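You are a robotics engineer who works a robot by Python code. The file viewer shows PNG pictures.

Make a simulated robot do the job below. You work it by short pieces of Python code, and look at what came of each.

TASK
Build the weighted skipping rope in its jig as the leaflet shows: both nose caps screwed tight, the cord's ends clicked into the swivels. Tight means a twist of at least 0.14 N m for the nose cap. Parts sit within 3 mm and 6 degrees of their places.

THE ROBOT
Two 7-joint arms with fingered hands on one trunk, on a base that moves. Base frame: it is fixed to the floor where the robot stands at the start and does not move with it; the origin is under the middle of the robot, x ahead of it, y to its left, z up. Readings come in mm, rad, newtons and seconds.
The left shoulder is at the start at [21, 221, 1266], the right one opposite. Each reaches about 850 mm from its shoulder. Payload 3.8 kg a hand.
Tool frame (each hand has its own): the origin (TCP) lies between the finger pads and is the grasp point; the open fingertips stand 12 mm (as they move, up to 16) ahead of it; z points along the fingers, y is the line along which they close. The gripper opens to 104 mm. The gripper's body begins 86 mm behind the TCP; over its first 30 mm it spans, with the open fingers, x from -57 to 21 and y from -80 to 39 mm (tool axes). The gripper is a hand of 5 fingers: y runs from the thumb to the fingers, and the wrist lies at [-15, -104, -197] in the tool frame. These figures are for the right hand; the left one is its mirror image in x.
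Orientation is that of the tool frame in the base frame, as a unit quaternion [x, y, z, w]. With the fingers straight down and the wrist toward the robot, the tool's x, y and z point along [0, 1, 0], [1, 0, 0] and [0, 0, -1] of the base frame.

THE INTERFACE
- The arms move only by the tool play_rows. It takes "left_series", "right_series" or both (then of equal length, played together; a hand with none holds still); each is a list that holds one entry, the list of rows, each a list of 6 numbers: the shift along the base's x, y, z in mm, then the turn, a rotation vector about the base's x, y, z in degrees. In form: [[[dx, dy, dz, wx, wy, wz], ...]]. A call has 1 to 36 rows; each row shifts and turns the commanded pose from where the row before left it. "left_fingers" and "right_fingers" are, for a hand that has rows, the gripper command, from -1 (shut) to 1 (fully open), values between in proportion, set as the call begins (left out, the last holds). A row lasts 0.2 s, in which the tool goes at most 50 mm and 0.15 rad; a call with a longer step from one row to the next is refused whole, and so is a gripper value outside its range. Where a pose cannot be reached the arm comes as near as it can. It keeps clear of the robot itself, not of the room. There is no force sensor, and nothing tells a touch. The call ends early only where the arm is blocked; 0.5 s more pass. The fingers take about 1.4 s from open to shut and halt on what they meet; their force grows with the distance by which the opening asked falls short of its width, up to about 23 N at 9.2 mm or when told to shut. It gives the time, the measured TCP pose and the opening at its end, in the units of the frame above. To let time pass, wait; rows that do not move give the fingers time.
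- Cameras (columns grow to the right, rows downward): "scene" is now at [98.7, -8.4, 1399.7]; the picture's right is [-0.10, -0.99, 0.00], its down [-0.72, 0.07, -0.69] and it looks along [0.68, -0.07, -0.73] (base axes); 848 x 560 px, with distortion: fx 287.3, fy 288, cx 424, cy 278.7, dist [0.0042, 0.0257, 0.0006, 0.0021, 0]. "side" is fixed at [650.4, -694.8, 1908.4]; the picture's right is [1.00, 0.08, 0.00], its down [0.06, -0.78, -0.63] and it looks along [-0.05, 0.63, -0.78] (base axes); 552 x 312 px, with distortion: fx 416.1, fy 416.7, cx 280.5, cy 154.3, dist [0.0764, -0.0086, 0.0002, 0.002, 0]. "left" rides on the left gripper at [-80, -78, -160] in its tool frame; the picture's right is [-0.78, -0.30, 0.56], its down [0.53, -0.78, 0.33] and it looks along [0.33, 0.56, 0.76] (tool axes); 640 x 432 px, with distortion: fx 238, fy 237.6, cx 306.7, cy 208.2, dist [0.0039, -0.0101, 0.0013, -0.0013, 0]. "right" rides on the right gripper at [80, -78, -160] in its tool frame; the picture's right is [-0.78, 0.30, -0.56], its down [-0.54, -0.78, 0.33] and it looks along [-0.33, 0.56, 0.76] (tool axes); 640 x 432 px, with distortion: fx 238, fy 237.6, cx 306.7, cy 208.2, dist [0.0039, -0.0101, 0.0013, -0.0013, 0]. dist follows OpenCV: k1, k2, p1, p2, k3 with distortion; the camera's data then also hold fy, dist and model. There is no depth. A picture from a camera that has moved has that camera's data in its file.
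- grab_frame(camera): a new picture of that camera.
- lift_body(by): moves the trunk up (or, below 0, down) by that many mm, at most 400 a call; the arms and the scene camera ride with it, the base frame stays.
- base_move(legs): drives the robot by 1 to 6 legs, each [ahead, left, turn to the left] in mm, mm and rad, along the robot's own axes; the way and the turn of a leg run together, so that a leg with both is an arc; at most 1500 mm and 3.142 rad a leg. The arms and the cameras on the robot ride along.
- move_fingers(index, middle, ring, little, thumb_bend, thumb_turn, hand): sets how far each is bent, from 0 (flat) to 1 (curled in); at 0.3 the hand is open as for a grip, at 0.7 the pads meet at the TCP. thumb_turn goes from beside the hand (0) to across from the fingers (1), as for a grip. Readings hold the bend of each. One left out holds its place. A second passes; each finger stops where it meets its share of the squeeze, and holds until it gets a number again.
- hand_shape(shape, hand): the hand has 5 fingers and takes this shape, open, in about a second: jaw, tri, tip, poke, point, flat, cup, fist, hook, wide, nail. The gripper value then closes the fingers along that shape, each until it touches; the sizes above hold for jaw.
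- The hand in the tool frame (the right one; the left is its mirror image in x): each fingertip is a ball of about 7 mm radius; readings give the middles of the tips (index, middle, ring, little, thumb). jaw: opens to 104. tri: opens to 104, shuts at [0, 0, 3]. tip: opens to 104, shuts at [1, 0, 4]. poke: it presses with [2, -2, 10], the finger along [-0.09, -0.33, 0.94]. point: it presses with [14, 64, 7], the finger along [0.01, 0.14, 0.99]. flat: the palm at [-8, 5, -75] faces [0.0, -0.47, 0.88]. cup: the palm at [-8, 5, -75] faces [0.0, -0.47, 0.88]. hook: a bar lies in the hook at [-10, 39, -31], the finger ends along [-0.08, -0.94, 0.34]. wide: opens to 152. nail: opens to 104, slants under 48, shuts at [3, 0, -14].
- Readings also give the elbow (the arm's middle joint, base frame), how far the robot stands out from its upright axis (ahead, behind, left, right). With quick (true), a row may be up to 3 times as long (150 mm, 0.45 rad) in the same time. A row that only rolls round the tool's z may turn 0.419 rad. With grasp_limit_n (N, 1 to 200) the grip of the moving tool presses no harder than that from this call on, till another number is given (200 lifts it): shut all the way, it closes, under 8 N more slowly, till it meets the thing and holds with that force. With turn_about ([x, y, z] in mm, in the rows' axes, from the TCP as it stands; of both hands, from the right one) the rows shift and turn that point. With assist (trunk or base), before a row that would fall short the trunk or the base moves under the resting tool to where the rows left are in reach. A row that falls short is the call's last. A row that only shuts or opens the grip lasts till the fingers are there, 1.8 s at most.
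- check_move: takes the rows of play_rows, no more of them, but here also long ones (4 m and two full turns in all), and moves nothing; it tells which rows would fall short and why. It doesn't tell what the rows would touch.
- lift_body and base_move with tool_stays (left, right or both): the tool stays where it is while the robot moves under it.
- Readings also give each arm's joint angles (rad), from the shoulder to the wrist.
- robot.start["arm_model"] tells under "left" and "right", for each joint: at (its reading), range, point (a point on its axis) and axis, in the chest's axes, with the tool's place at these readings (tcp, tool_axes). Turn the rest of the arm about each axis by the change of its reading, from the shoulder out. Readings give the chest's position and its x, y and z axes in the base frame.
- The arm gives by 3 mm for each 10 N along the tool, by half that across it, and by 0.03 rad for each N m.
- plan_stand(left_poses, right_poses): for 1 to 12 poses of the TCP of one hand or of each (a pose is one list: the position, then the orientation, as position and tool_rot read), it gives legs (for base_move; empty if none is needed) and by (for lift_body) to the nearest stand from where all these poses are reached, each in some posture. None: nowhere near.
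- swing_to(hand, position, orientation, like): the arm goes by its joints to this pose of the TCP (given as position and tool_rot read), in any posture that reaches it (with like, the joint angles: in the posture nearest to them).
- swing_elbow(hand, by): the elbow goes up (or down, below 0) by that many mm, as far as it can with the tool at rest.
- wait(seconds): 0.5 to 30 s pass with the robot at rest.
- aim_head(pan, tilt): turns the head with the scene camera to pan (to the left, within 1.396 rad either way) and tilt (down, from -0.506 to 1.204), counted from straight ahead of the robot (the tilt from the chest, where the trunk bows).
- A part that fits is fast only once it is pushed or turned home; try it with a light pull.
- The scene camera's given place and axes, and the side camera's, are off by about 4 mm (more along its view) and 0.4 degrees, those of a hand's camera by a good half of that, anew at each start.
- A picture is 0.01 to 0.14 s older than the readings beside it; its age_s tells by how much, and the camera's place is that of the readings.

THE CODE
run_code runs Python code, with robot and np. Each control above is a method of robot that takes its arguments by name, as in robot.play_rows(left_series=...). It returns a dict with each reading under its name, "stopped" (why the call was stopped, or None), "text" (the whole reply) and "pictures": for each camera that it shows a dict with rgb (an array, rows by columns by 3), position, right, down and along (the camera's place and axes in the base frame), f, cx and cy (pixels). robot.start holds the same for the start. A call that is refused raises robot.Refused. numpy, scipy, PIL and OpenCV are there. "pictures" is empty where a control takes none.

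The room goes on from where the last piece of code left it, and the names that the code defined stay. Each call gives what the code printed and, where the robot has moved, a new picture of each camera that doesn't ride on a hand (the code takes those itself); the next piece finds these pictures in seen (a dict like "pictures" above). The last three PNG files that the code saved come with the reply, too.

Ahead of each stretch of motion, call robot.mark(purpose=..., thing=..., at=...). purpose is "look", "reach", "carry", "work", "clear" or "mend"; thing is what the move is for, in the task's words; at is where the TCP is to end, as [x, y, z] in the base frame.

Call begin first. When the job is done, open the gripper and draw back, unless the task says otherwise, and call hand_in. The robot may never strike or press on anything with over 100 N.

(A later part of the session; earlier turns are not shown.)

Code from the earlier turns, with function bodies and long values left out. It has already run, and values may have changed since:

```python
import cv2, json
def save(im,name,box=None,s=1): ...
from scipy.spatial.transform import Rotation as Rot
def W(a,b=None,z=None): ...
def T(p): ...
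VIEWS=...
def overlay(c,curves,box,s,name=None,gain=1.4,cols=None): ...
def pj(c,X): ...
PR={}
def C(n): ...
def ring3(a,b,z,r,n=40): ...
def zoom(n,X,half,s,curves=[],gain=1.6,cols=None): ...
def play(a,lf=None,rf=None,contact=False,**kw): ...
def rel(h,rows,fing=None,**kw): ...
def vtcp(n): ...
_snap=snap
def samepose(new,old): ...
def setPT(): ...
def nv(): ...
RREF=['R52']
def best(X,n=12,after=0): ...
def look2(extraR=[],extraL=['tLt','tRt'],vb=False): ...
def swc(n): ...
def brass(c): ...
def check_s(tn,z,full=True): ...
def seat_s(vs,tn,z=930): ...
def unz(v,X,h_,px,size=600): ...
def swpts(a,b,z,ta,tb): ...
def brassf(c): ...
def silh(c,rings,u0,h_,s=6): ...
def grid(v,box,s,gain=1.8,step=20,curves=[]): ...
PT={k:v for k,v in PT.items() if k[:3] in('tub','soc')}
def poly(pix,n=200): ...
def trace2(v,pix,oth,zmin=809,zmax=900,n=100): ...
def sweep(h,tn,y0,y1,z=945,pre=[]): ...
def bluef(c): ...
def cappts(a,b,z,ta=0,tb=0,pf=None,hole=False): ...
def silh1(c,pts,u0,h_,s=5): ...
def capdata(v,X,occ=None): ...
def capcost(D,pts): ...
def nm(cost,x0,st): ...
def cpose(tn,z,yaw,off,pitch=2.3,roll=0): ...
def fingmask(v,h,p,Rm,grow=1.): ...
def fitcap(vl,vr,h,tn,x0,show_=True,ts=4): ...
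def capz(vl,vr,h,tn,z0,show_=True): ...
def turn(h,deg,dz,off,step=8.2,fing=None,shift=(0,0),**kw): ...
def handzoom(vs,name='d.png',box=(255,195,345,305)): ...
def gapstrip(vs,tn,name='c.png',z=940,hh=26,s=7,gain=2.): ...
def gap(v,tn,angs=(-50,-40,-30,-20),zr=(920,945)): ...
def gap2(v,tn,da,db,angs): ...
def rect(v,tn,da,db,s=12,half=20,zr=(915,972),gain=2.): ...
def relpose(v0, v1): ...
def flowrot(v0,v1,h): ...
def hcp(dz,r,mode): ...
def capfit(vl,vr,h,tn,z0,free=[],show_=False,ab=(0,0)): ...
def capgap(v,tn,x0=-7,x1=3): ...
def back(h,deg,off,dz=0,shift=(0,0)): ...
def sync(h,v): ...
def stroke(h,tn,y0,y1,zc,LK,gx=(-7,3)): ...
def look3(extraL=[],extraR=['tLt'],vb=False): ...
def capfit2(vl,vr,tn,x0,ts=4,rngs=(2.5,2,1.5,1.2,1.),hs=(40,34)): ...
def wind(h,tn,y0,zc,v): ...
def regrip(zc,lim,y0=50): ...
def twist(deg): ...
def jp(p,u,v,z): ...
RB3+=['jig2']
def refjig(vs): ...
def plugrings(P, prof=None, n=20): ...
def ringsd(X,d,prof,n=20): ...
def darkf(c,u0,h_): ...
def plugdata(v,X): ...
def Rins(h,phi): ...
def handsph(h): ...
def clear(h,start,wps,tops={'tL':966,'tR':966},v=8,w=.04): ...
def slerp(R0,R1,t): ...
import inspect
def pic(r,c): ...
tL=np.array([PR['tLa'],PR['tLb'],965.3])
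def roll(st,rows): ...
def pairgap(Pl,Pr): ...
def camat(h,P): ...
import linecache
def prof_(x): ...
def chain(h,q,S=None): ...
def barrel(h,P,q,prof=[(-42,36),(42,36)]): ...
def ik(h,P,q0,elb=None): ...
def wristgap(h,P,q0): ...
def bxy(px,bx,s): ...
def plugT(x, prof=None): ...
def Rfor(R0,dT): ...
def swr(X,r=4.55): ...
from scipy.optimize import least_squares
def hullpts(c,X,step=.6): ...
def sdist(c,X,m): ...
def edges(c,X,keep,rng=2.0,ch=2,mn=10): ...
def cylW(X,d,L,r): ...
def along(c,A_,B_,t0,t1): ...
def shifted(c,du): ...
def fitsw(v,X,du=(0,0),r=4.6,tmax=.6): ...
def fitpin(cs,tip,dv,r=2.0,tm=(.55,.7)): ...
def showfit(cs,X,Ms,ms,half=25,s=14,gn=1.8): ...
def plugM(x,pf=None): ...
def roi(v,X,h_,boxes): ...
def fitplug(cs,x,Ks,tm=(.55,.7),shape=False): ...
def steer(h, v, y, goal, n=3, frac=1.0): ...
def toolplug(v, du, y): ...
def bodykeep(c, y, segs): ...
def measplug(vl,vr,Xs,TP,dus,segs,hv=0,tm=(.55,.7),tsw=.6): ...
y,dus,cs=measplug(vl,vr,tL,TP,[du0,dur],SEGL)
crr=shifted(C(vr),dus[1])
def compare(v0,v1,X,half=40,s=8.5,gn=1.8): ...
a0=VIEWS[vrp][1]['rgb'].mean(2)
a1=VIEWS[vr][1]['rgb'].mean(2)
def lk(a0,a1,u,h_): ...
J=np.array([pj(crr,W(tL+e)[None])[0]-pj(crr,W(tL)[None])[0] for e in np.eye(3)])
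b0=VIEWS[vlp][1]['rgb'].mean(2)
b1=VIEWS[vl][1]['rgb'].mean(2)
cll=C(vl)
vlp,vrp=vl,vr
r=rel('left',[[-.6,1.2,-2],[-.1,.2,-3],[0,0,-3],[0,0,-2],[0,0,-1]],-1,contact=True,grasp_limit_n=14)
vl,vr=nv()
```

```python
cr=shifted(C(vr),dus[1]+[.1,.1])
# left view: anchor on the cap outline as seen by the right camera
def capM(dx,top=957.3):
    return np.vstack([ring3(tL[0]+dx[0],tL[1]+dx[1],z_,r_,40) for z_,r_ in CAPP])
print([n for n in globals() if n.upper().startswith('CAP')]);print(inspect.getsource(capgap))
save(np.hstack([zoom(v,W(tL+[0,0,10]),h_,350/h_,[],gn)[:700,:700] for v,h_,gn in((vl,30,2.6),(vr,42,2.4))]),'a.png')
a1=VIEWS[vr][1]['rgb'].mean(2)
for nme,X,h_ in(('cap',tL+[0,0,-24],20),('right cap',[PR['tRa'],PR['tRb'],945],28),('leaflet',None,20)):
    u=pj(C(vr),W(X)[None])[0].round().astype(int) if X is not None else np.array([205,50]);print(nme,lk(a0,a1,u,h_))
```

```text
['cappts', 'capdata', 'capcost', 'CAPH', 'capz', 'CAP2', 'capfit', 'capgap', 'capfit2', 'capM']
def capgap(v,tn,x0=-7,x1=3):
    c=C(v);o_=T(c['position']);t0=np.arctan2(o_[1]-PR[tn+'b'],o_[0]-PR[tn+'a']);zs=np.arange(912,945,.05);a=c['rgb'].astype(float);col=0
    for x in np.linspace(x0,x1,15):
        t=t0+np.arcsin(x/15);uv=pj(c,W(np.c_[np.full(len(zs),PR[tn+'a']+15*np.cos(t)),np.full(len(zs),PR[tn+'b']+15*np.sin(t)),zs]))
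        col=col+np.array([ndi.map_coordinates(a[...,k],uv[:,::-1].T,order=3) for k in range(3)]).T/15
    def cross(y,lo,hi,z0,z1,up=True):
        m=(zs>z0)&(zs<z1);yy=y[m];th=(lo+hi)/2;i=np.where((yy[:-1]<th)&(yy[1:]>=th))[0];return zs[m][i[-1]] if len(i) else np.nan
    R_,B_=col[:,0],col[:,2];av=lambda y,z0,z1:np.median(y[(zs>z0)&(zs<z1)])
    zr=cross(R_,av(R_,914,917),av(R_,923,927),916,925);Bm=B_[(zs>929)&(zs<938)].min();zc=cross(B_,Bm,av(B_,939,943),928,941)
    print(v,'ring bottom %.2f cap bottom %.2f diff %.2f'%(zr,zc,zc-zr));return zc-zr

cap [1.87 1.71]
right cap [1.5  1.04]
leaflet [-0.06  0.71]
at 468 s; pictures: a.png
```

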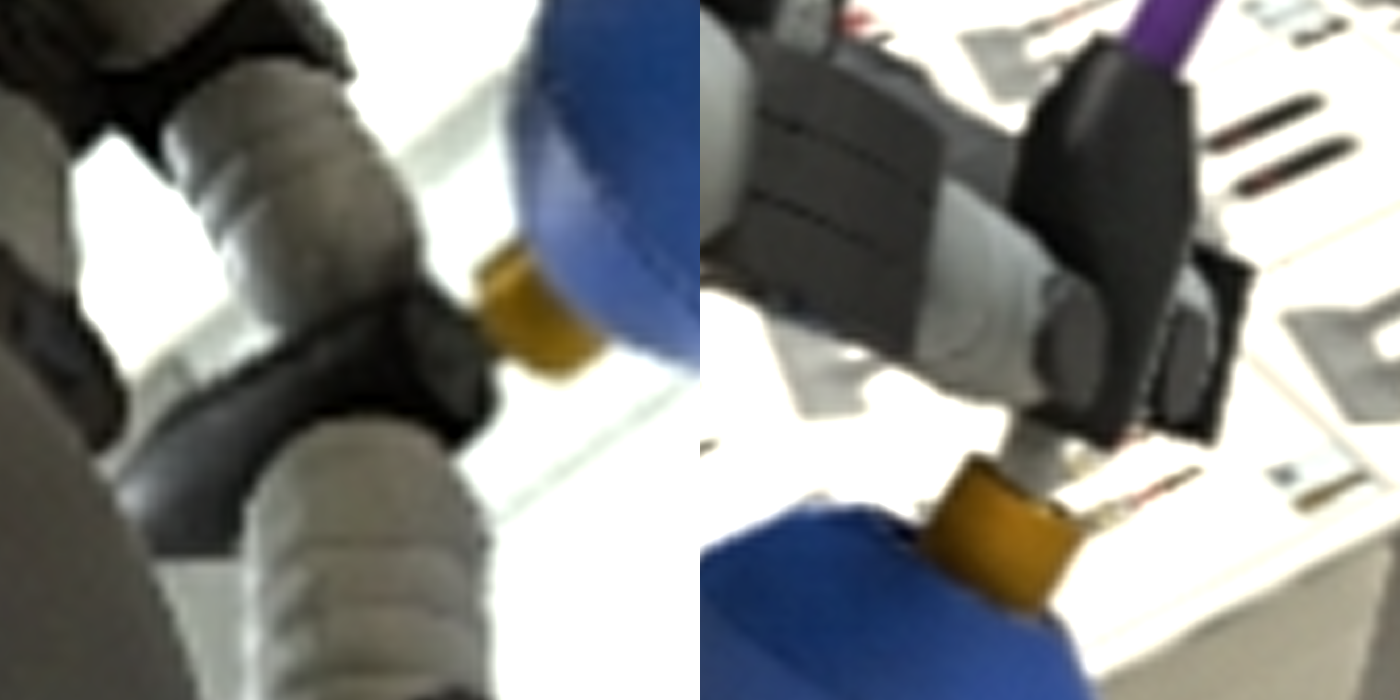

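```python
def capHull(X,cp): return np.vstack([ring3(X[0],X[1],z_,r_,48) for z_,r_ in((cp[0],cp[1]),(cp[2],cp[3]),(926,cp[3]))])
def bluedge(c,M,keep,rng):
    cc=dict(c);f=bluef(c);cc['rgb']=np.dstack([(1-f)*150]*3);return edges(cc,M,keep,rng,mn=12)
def capedges(c,X,cp,rng):
    M=capHull(X,cp);a_,b_=pj(c,W(np.array([[X[0],X[1],957],[X[0],X[1],926]])));e=b_-a_
    def K(P_):
        t=(P_-a_)@e/(e@e);s=np.abs((P_-a_)@[-e[1],e[0]])/(e@e)*31
        return (t<.75)&(s>7.5)
    return edges(c,M,K,rng,ch=0,mn=14)
vh=('L186','R186');print(vlp,vrp,vl,vr)
c0s=[shifted(C(v),du) for v,du in zip(vh,dus)];cp=np.array([957.3,8.5,946,15.])
for rng in(3,2,1.5):
    mm=[capedges(c,tL,cp,rng) for c in c0s]
    so=least_squares(lambda x:np.concatenate([sdist(c,capHull(tL+[x[4],x[5],0],x[:4]),m) for c,m in zip(c0s,mm)]+[[.3*(x[0]-957.3)]]),np.r_[cp,0,0],loss='soft_l1',f_scale=.2);cp=so.x[:4]
print(so.x.round(2),np.abs(so.fun).mean(),[len(m) for m in mm]);cL=tL+[so.x[4],so.x[5],0];CP=cp
def anchor(v,X,du):
    du=np.array(du,float);M=capHull(X,CP)
    for rng in(4,3,2,1.5,1.2):
        m=capedges(shifted(C(v),du),X,CP,rng);so=least_squares(lambda x:sdist(shifted(C(v),x),M,m),du,loss='soft_l1',f_scale=.2);du=so.x
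    print(v,'anchor',du.round(2),np.abs(so.fun).mean().round(2),len(m));return shifted(C(v),du),du,m
A_=[anchor(v,cL,du) for v,du in zip((vl,vr),(dus[0],dus[1]+[1.5,1.3]))]
save(np.vstack([showfit(c0s,tL-[0,0,10],[capHull(cL,CP)],[[m] for m in mm],50,6.5),showfit([a_[0] for a_ in A_],tL-[0,0,10],[capHull(cL,CP)],[[a_[2]] for a_ in A_],50,6.5)]),'a.png')
```

```text
L187 R187 L188 R188
[955.8    9.15 946.59  15.18   0.61   0.03] 0.324982035763866 [121, 125]
L188 anchor [4.79 4.  ] 0.27 123
R188 anchor [2.04 1.24] 0.32 118
at 468 s; pictures: a.png
```

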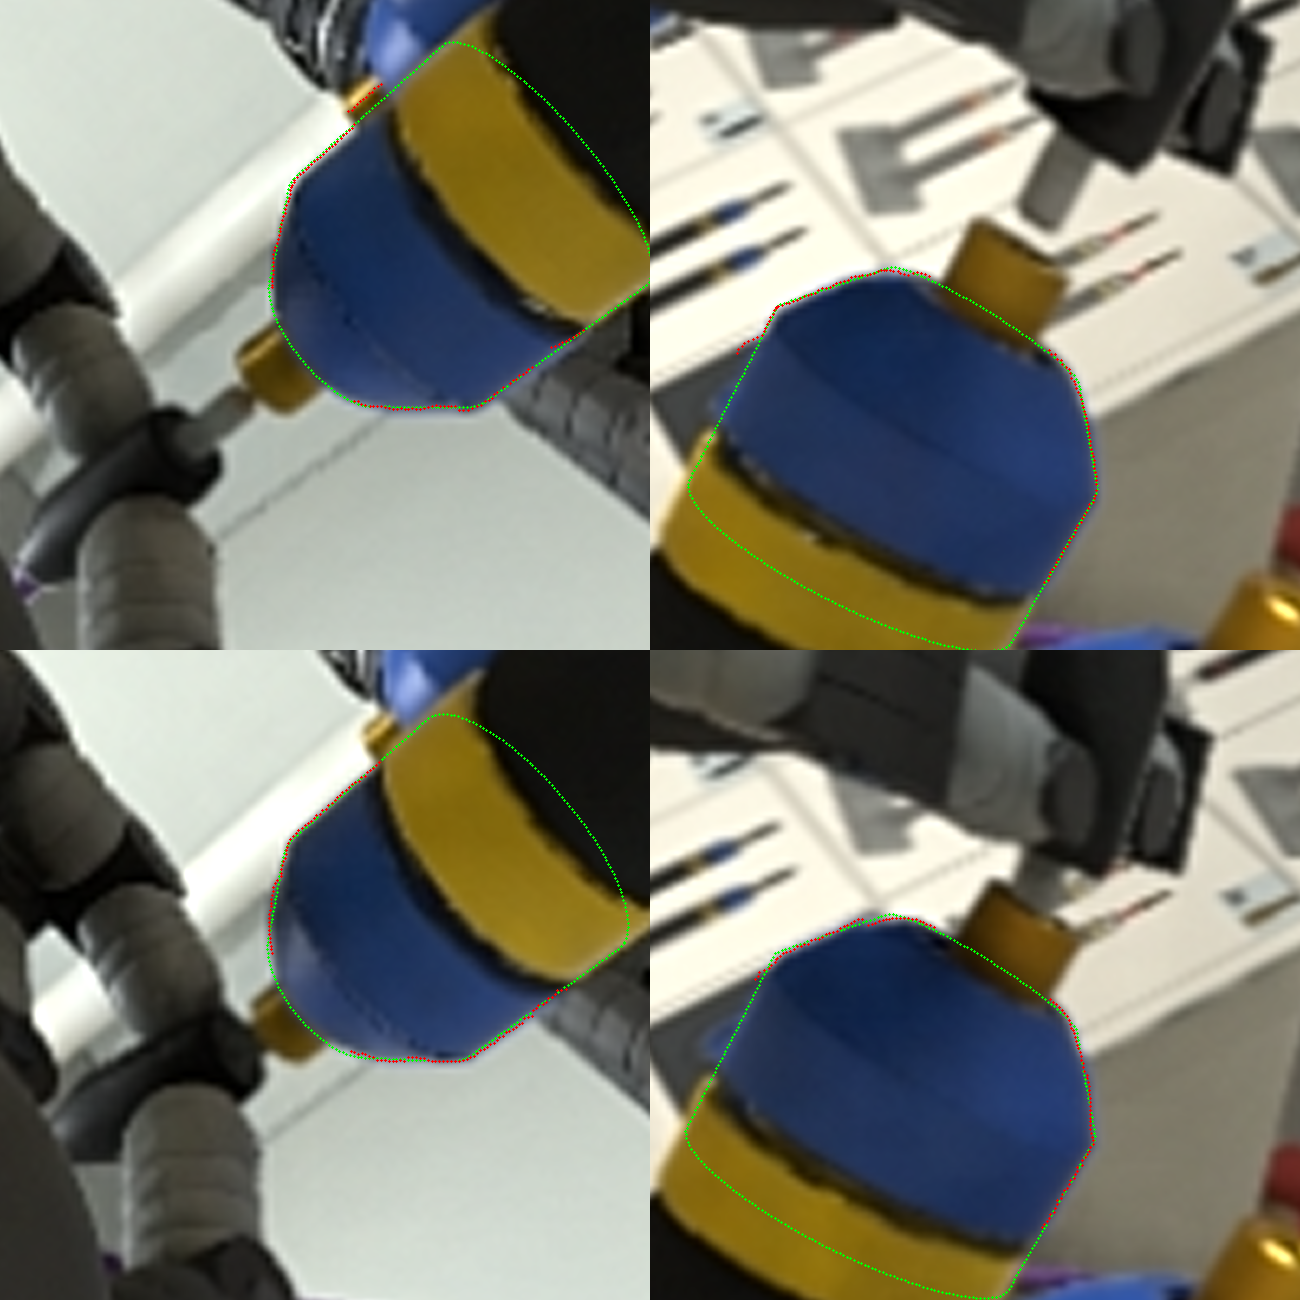

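```python
def fitsw3(cs,X):
    x=np.r_[X,0,0];mk=lambda x:cylW(W(x[:3]),W([x[3],x[4],1]),12,4.6)
    for rng in(3,2.5,2,1.5,1.2):
        ms=[]
        for c in cs:
            a_,b_=pj(c,np.array([W(x[:3]),W(x[:3])-[0,0,8]]));e=b_-a_;ul=np.linalg.norm(pj(c,(W(x[:3])+np.cross([0,0,1],c['position']-W(x[:3]))/np.linalg.norm((c['position']-W(x[:3]))[:2]))[None])[0]-a_)
            K=lambda P_:((P_-a_)@e/(e@e)<.6)&(np.abs((P_-a_)@[-e[1],e[0]])/np.linalg.norm(e)/ul>3.0)
            ms.append(edges(c,mk(x),K,rng))
        so=least_squares(lambda x:np.concatenate([sdist(c,mk(x),m) for c,m in zip(cs,ms)]+[30*(x[3:5]-(x[:2]-cL[:2])/36)]),x,loss='soft_l1',f_scale=.2);x=so.x
    print('swivel top',(x[:3]-cL).round(2),np.abs(so.fun).mean().round(2));return x,mk(x),ms
def fitbody(cs,y,segs,pint=((2,3),(.55,.85))):
    y=np.array(y,float)
    for rng in(4,3,2,1.5,1.2):
        Mp,Mb,d=plugM(y);mp=[edges(c,Mp,along(c,W(y[:3]),W(y[:3])-10*d,*t_),min(rng,1.5)) if t_[0]<1 else np.zeros((0,2)) for c,t_ in zip(cs,pint)];mb=[edges(c,Mb,bodykeep(c,y,s),rng,mn=6) for c,s in zip(cs,segs)]
        def f(y):
            Mp,Mb,d=plugM(y);return np.concatenate([sdist(c,Mp,m) for c,m in zip(cs,mp) if len(m)]+[sdist(c,Mb,m) for c,m in zip(cs,mb)])
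        y=least_squares(f,y,loss='soft_l1',f_scale=.2).x
    d=T(plugM(y)[2]);print('tip',(y[:3]-cL).round(2),'face',(y[:3]-10*d-cL).round(2),'lean',np.degrees(np.arctan(y[3:5])).round(1),np.abs(f(y)).mean().round(2));return y,[[a_,b_] for a_,b_ in zip(mp,mb)]
ims=[]
for vs,dd,y0 in((('L187','R187'),dus,np.r_[cL+[1.5,-1,-3.8],.08,0]),((vl,vr),[a_[1] for a_ in A_],np.r_[cL+[3,-1,-5],.2,-.1])):
    cs=[anchor(v,cL,du)[0] for v,du in zip(vs,dd)]
    xs,Ms,mw=fitsw3(cs,cL+[1.5,-1,-.5]);y,ms=fitbody(cs,y0,[[(1,.69,.87),(-1,.28,.38),(-1,.93,1.04)],[(1,.72,1.0),(-1,.85,1.02),(1,.26,.33)]])
    ims.append(showfit(cs,cL+[0,0,12],list(plugM(y)[:2])+[Ms],[m+[w_] for m,w_ in zip(ms,mw)],38,9,2.2))
save(np.vstack(ims),'a.png')
```

```text
L187 anchor [2.34 3.38] 0.26 119
R187 anchor [0.97 0.  ] 0.27 121
swivel top [ 0.8  -1.39 -0.27] 0.19
tip [ 0.81 -1.03 -1.81] face [ 0.26 -1.02  8.17] lean [ 3.2 -0. ] 0.21
L188 anchor [4.79 4.  ] 0.28 123
R188 anchor [2.05 1.24] 0.32 118
swivel top [ 0.57 -1.75 -0.15] 0.2
tip [ 0.6  -1.48 -4.09] face [-1.08 -1.09  5.76] lean [ 9.6 -2.3] 0.21
at 468 s; pictures: a.png
```

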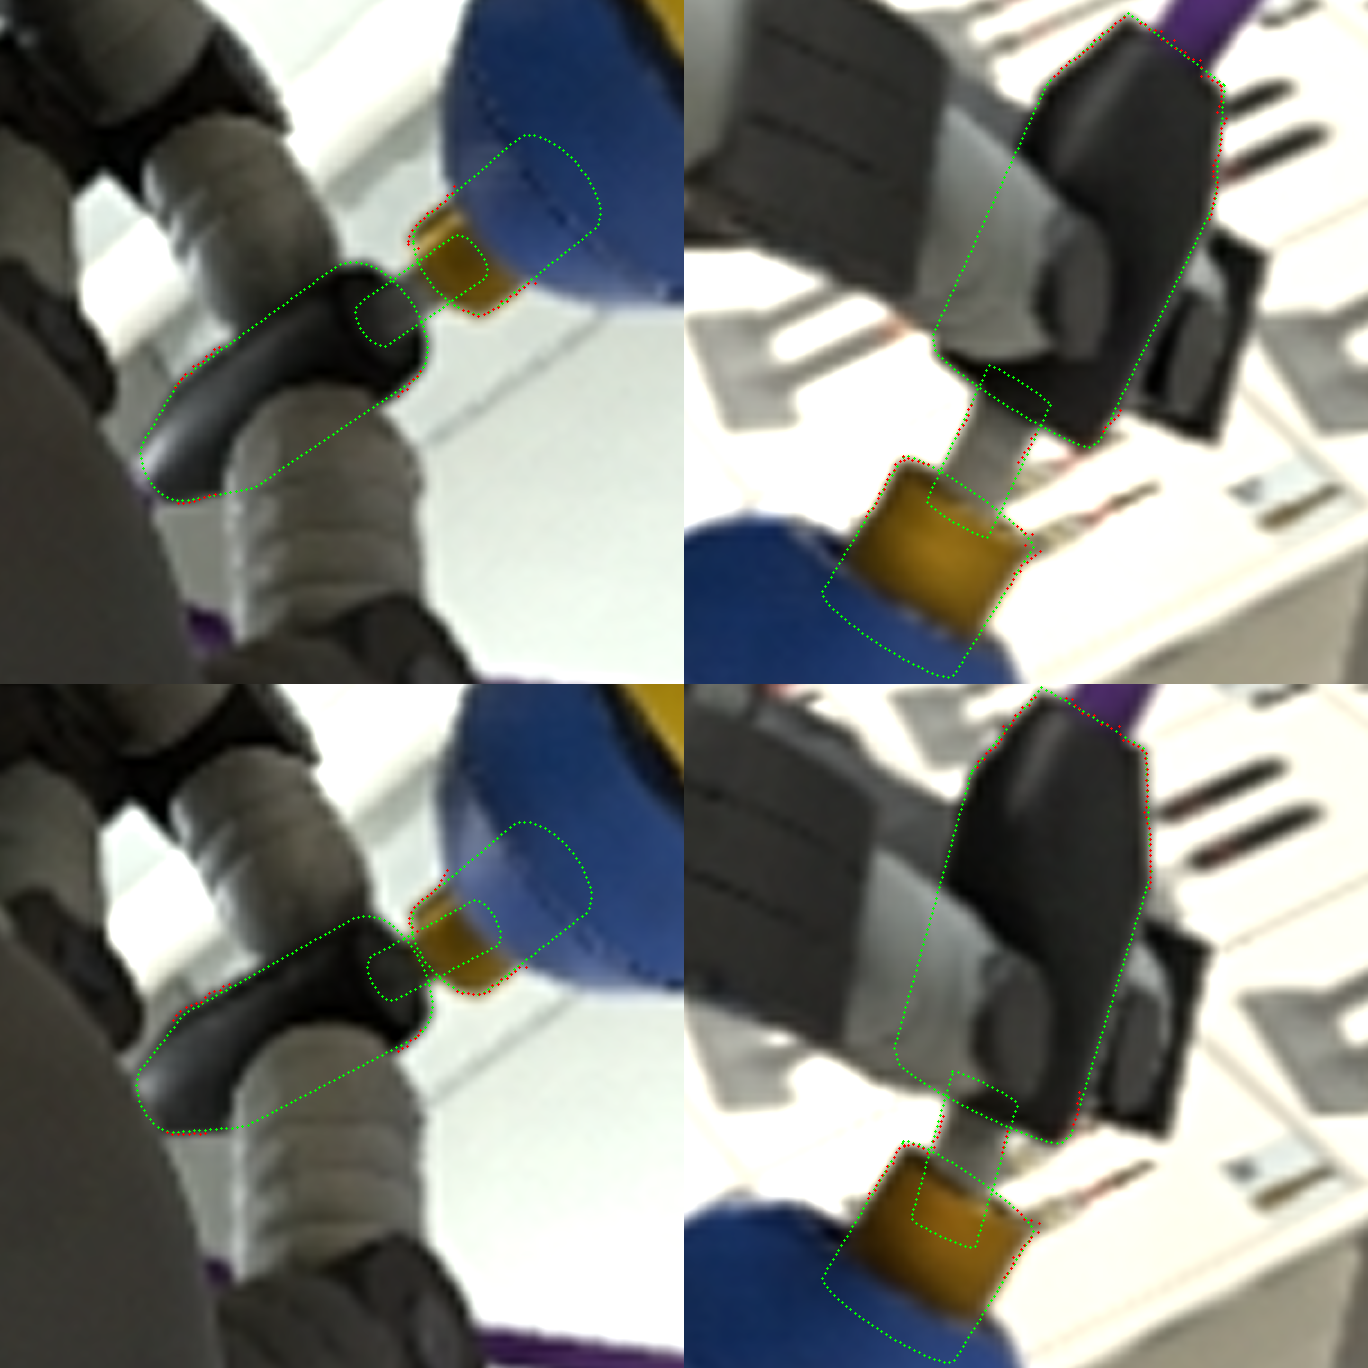

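```python
print({k:T(v_).round(0).tolist() for k,v_ in PT.items() if k[:4]=='leaf'});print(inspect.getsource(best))
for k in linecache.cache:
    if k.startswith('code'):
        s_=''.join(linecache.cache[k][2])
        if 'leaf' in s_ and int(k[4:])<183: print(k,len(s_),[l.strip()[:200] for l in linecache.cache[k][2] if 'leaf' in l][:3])
```

```text
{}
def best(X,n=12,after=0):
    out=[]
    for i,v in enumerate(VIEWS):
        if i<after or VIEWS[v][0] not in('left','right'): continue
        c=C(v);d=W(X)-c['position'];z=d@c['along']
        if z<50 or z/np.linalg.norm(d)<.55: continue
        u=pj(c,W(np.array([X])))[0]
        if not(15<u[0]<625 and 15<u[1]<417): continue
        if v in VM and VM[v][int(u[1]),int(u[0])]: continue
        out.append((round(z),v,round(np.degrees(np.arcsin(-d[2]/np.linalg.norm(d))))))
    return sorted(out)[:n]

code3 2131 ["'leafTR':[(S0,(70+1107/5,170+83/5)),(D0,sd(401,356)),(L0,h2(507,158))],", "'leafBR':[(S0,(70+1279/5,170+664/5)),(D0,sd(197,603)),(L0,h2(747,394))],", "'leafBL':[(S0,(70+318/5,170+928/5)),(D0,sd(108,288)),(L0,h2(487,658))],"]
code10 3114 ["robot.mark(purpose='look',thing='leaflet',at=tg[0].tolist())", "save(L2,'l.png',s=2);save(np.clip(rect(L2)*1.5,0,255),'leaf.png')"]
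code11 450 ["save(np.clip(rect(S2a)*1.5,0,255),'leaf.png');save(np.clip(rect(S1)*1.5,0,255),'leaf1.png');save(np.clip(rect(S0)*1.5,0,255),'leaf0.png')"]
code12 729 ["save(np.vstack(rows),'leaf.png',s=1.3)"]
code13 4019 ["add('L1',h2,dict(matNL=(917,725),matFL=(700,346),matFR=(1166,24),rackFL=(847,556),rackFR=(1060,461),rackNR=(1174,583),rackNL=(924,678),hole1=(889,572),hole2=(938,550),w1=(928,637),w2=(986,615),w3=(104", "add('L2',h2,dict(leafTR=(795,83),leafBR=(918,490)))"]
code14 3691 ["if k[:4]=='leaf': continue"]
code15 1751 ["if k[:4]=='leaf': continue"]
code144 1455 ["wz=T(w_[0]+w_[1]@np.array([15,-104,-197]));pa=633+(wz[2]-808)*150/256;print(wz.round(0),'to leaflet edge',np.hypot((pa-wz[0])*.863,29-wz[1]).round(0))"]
at 468 s; pictures: none, as the robot has not moved
```

```python
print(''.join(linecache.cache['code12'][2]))
Xl=np.array([660,190,856.]);print(best(Xl,14))
bs=best(Xl,6)
def leafview(v,b0=320,b1=20,s0=0,s1=125,sc=4.2):
    u=np.array([150,0,256.]);u/=np.linalg.norm(u);B_,S_=np.meshgrid(np.arange(b0,b1,-1/sc),np.arange(s1,s0,-1/sc))
    X=np.array([633,0,808.])+B_[...,None]*np.array([0,1,0])+S_[...,None]*u;c=C(v);m=pj(c,W(X.reshape(-1,3))).reshape(B_.shape+(2,)).astype(np.float32)
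    return np.clip(cv2.remap(c['rgb'].astype(np.float32),m[...,0],m[...,1],cv2.INTER_CUBIC)*1.5,0,255).astype(np.uint8)
save(np.vstack([leafview(v) for v in ['L2',bs[0][1],'R186']]),'a.png')
```

```text
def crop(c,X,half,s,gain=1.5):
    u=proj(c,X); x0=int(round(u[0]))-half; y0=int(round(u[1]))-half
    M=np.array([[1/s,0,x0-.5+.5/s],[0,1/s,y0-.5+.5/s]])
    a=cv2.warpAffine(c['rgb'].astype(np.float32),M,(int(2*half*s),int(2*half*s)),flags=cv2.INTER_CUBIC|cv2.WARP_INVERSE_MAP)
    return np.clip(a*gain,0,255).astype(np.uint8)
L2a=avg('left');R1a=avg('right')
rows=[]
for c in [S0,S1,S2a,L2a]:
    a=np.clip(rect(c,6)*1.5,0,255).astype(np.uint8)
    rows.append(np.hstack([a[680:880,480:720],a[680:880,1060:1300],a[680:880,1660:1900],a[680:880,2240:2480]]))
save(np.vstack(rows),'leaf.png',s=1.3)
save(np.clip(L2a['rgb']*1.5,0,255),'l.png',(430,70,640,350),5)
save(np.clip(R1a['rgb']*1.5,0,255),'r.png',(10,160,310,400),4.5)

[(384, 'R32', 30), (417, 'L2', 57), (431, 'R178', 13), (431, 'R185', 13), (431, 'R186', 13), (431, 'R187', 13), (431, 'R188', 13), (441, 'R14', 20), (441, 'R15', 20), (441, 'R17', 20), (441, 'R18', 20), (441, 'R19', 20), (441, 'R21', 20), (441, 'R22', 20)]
at 468 s; pictures: a.png
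```

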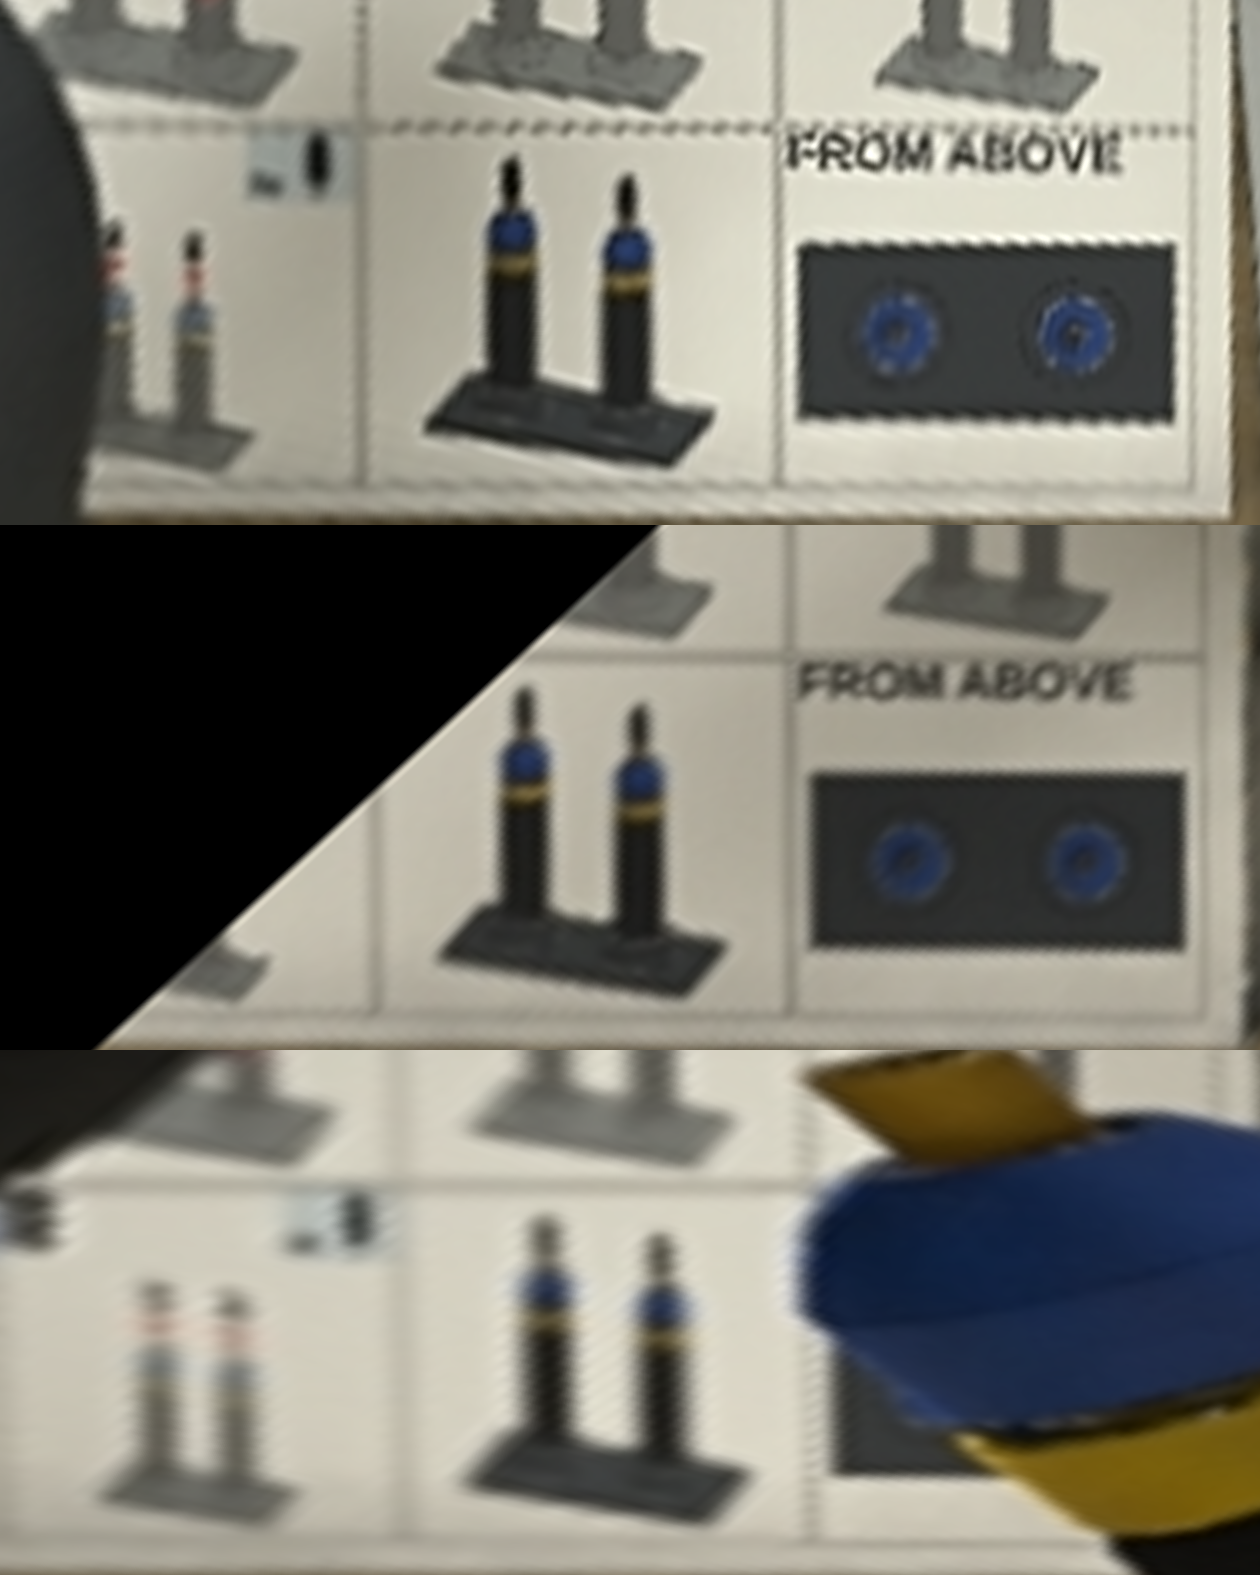

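```python
def steer2(v,du,y,goal,n=3,frac=1.,to=(0,0)):
    p,Rm=vtcp(v);tp_,dt_=toolplug(v,du,y);d=Rm@dt_;t_=W([to[0],to[1],-1]);t_/=np.linalg.norm(t_);ax=np.cross(d,t_);rv=ax/np.linalg.norm(ax)*np.arcsin(np.linalg.norm(ax))*frac
    r_=-Rm@tp_;dp=W(np.array(goal)-y[:3])+Rot.from_rotvec(rv).apply(r_)-r_
    print('tool',tp_.round(1),dt_.round(2),'shift',T(dp).round(1),'turn',T(np.degrees(rv)).round(1))
    return [np.r_[dp/n,np.degrees(rv)/n].round(4).tolist() for k in range(n)]
dusA=[a_[1] for a_ in A_]
rows=steer2(vl,dusA[0],y,[cL[0]+.2,cL[1]-.6,y[2]],4)
for i,dz in enumerate((1.8,1.2)): rows[i][2]+=dz
robot.mark(purpose='mend',thing="cord's end",at=(vtcp(vl)[0]+np.sum(rows,0)[:3]).round(1).tolist())
vlp,vrp=vl,vr
r=play({'left':rows},contact=True)
vl,vr=nv();_snap(vl,'left',[],5);_snap(vr,'right',RB3,5);samepose(vr,RREF[0]);print(r['time'],r['left_fingertips'])
save(np.hstack([zoom(v,W(tL+[0,0,6]),35,10,[],2.2) for v in(vl,vr)]),'b.png')
```

```text
tool [-19.1  -2.5 -10.8] [-0.99 -0.11 -0.08] shift [ 3.1  0.1 -1. ] turn [2.2 9.6 0. ]
left 203 cam-tcp [ 568.4 -214.3  983.  -137.9    6.5   94.8] read [ 567.1 -213.1  982.9 -137.8    6.6   94.8] open 5.7 q [1.347, 0.829, -2.192, 1.813, -2.363, -0.88, 1.857] elbow [ 404.  220. 1193.]
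   err [ 0.6 -0.   3.7] [-0.3 -0.1 -0.5]
469.5 [[-3.6, 8.5, -14.1], [8.4, -1.9, -58.9], [25.4, -4.1, -65.4], [36.9, -5.4, -70.0], [-0.9, -11.7, -15.8]]
at 470 s; pictures: scene, side, b.png
```

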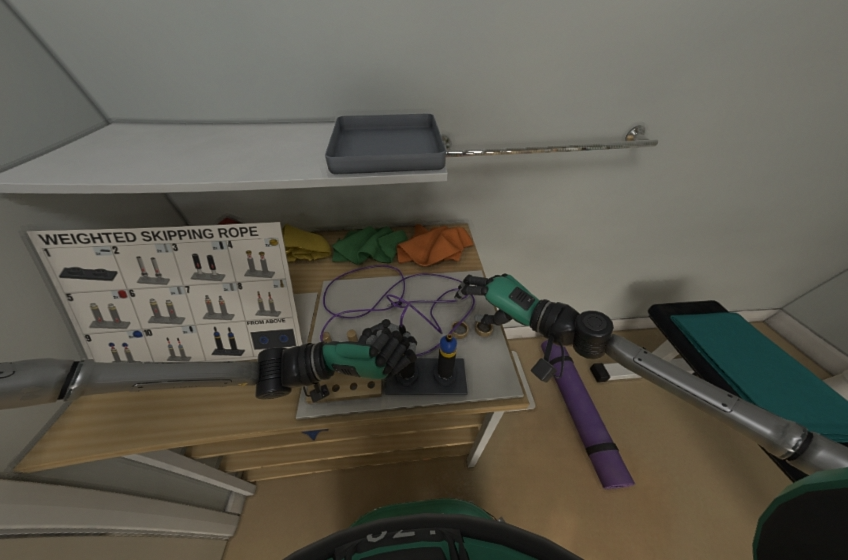

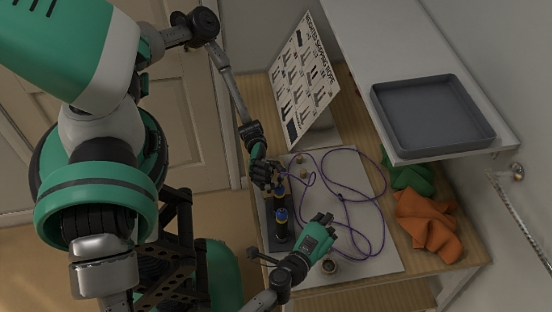

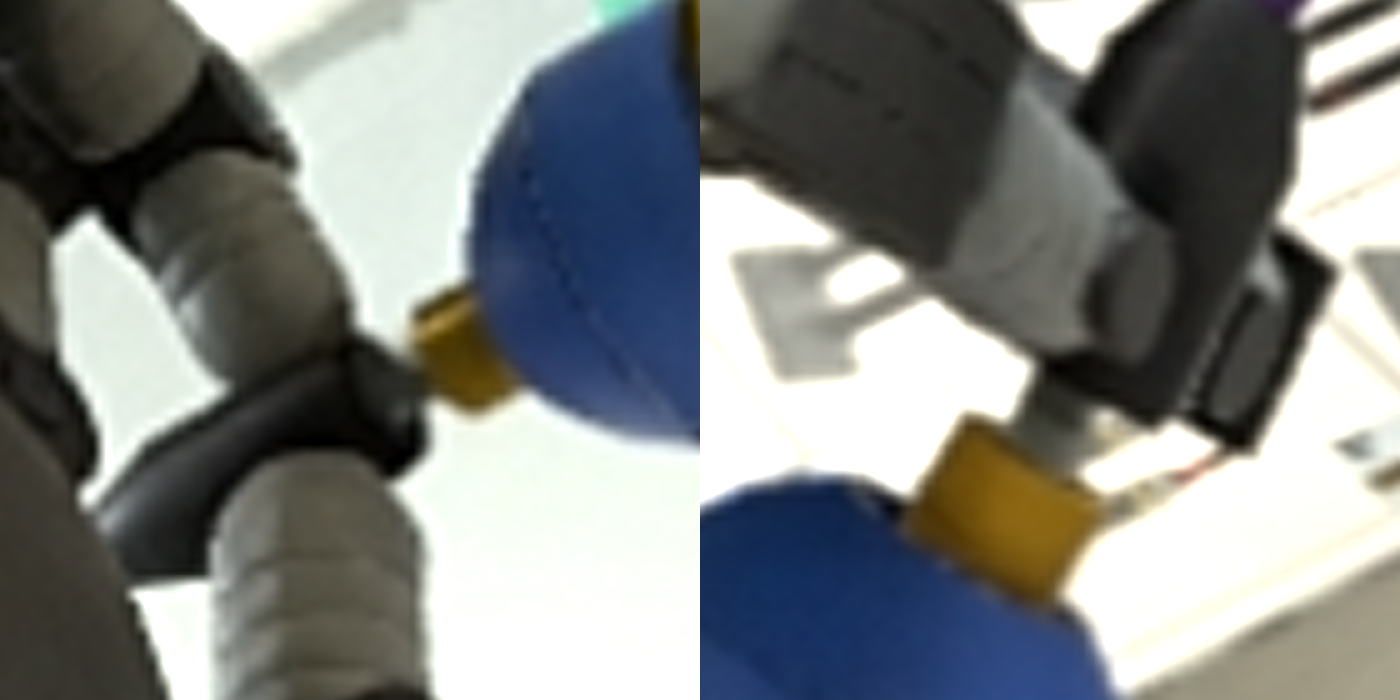

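```python
SEG2=[[(1,.69,.87),(-1,.28,.38),(-1,.93,1.04)],[(1,.72,1.0),(-1,.85,1.02),(1,.26,.33)]]
def state(vl,vr,dd,y0,segs=None,sw0=(.5,-1,-.2),pint=((2,3),(.55,.85))):
    A_=[anchor(v,cL,du) for v,du in zip((vl,vr),dd)];cs=[a_[0] for a_ in A_]
    xs,Ms,mw=fitsw3(cs,cL+sw0);y,ms=fitbody(cs,y0,segs or SEG2,pint)
    save(showfit(cs,cL+[0,0,12],list(plugM(y)[:2])+[Ms],[m+[w_] for m,w_ in zip(ms,mw)],38,9,2.2),'a.png');return y,xs,[a_[1] for a_ in A_]
y,xs,dusA=state(vl,vr,[[3.5,4.5],[1.2,.5]],np.r_[cL+[.5,-1,-4],0.03,0])
print(toolplug(vl,dusA[0],y))
```

```text
L189 anchor [2.1  3.93] 0.34 114
R189 anchor [0.91 0.22] 0.27 121
swivel top [ 0.44 -1.29 -0.53] 0.16
tip [ 0.24 -1.01 -4.5 ] face [ 0.21 -0.22  5.46] lean [ 0.1 -4.5] 0.23
(array([-20.93975835,  -3.10590944, -12.33620229]), array([-0.99771931, -0.06291896, -0.02444129]))
at 470 s; pictures: a.png
```

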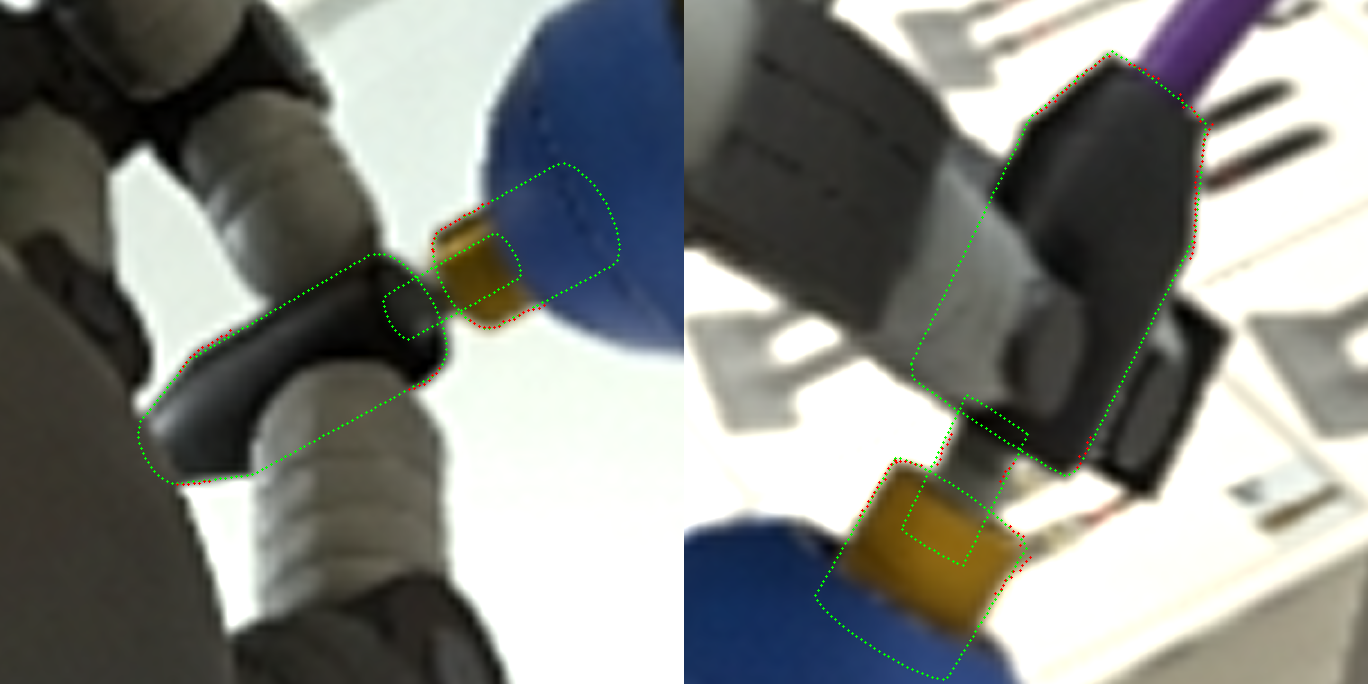

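```python
robot.mark(purpose='work',thing="cord's end",at=(vtcp(vl)[0]+[0,0,-6]).round(1).tolist())
vlp,vrp=vl,vr
r=rel('left',[[0,-.6,0],[.2,-.6,0],[0,0,-2],[0,0,-2],[0,0,-2]],-1,contact=True,grasp_limit_n=23)
vl,vr=nv();_snap(vl,'left',[],5);_snap(vr,'right',RB3,5);samepose(vr,RREF[0]);print(r['time'],r['left_fingertips'])
save(np.hstack([zoom(v,W(tL+[0,0,6]),35,10,[],2.2) for v in(vl,vr)]),'b.png')
```

```text
left 204 cam-tcp [ 569.2 -215.9  979.4 -137.6    6.5   94.9] read [ 569.1 -215.7  979.9 -137.7    6.5   94.8] open 5.7 q [1.337, 0.819, -2.187, 1.799, -2.356, -0.88, 1.852] elbow [ 407.  218. 1194.]
   err [ 1.3 -0.4  6.1] [-0.3 -0.2 -0.2]
471.3 [[-4.6, 9.0, -13.0], [8.4, -1.9, -58.9], [25.4, -4.1, -65.4], [36.9, -5.4, -70.0], [-0.7, -10.7, -15.0]]
at 471 s; pictures: scene, side, b.png
```

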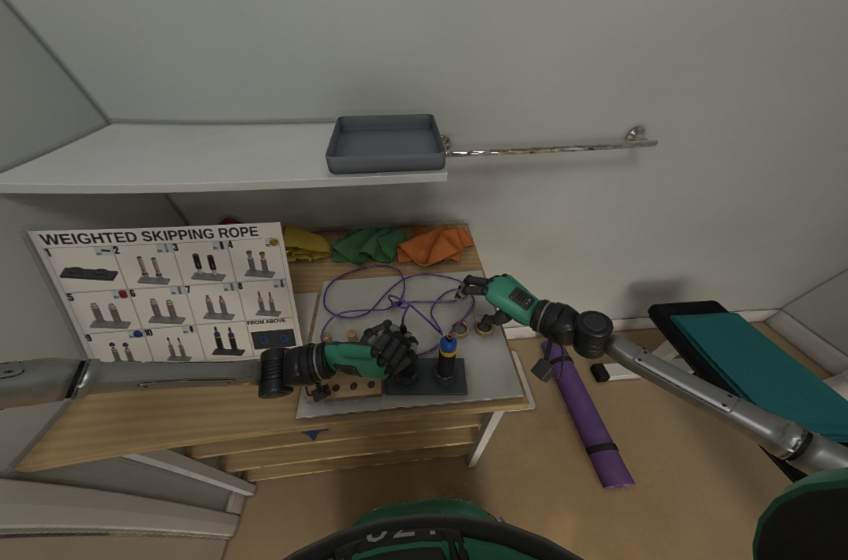

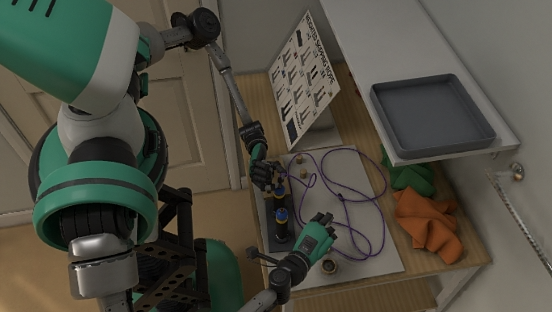

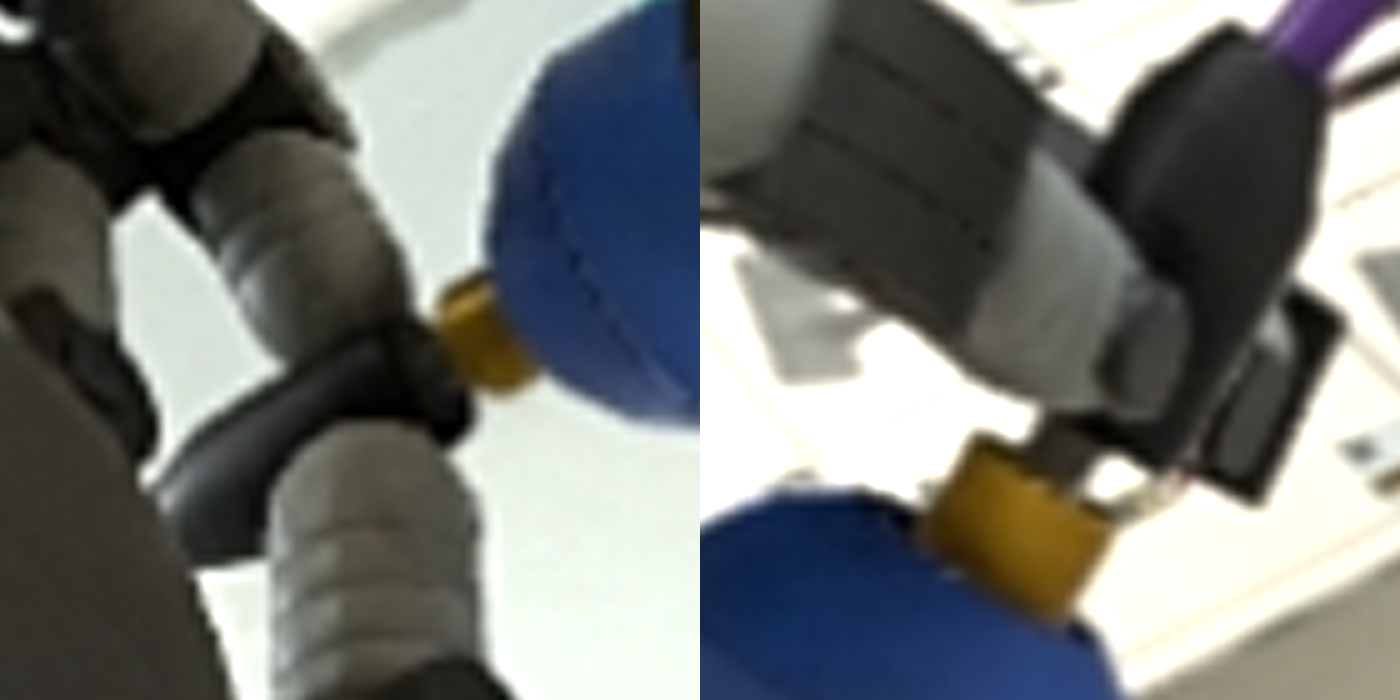

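```python
y,xs,dusA=state(vl,vr,[[2.5,4.5],[2.2,1.4]],np.r_[cL+[.5,-1,-6.5],0.0,0],pint=((2,3),(.75,.9)))
print(toolplug(vl,dusA[0],y))
bx=(280,200,350,270)
save(np.hstack([overlay(C(v),[],bx,6,None,2.4) for v in('L186','L188','L189',vl)]),'b.png')
```

```text
L190 anchor [3.54 2.18] 0.28 112
R190 anchor [1.98 1.54] 0.29 117
swivel top [ 0.48 -1.54 -0.85] 0.16
tip [ 0.25 -1.56 -6.25] face [ 0.62 -0.91  3.72] lean [-2.1 -3.7] 0.2
(array([-20.37760672,  -2.34834278, -13.45481545]), array([-0.99719905, -0.04257738, -0.06149167]))
at 471 s; pictures: a.png, b.png
```

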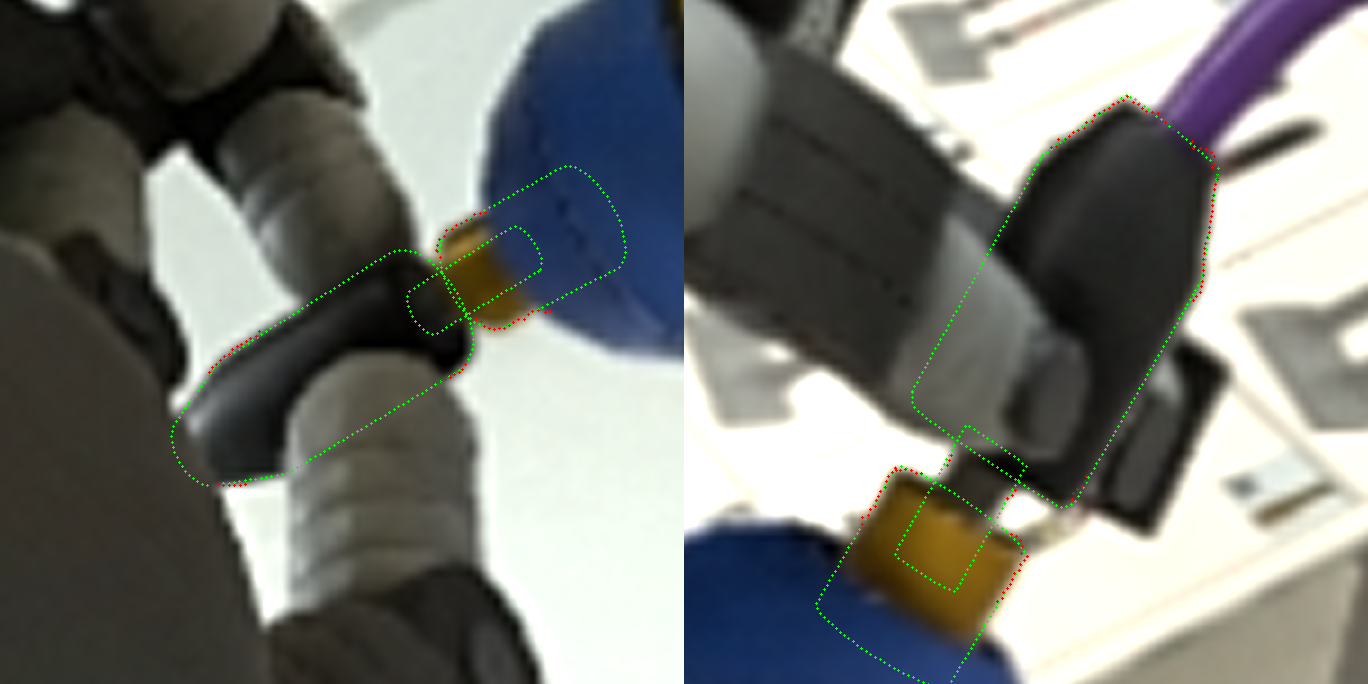

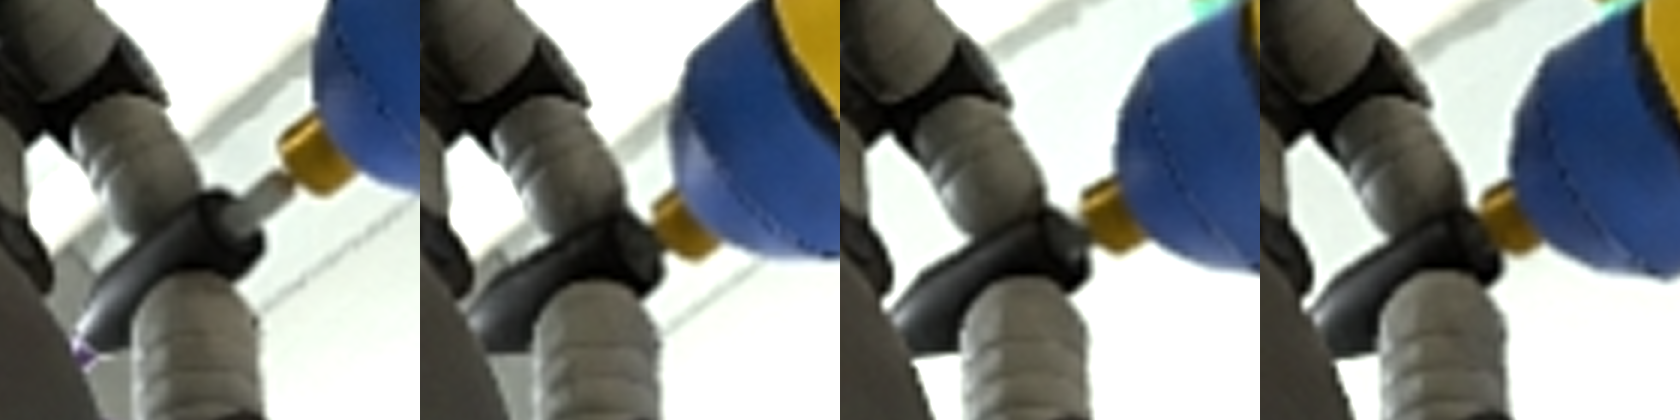

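```python
r=rel('left',[[-.2,-.9,-1],[0,-.7,-1.5],[0,0,-1.5],[0,0,-1]],contact=True)
vl,vr=nv();_snap(vl,'left',[],5);_snap(vr,'right',RB3,5);samepose(vr,RREF[0]);print(r['time'],r['left_fingertips'])
save(np.hstack([zoom(v,W(tL+[0,0,6]),35,10,[],2.2) for v in(vl,vr)]),'b.png')
```

```text
left 205 cam-tcp [ 568.9 -218.   974.9 -137.5    6.6   94.8] read [ 567.9 -216.5  976.9 -137.5    6.5   94.9] open 5.7 q [1.326, 0.808, -2.185, 1.789, -2.354, -0.883, 1.845] elbow [ 407.  212. 1190.]
   err [ 1.1 -0.9  6.5] [-0.4 -0.1 -0.1]
472.2 [[-4.6, 9.0, -13.0], [8.4, -1.9, -58.9], [25.4, -4.1, -65.4], [36.9, -5.4, -70.0], [-0.7, -10.7, -15.0]]
at 473 s; pictures: scene, side, b.png
```

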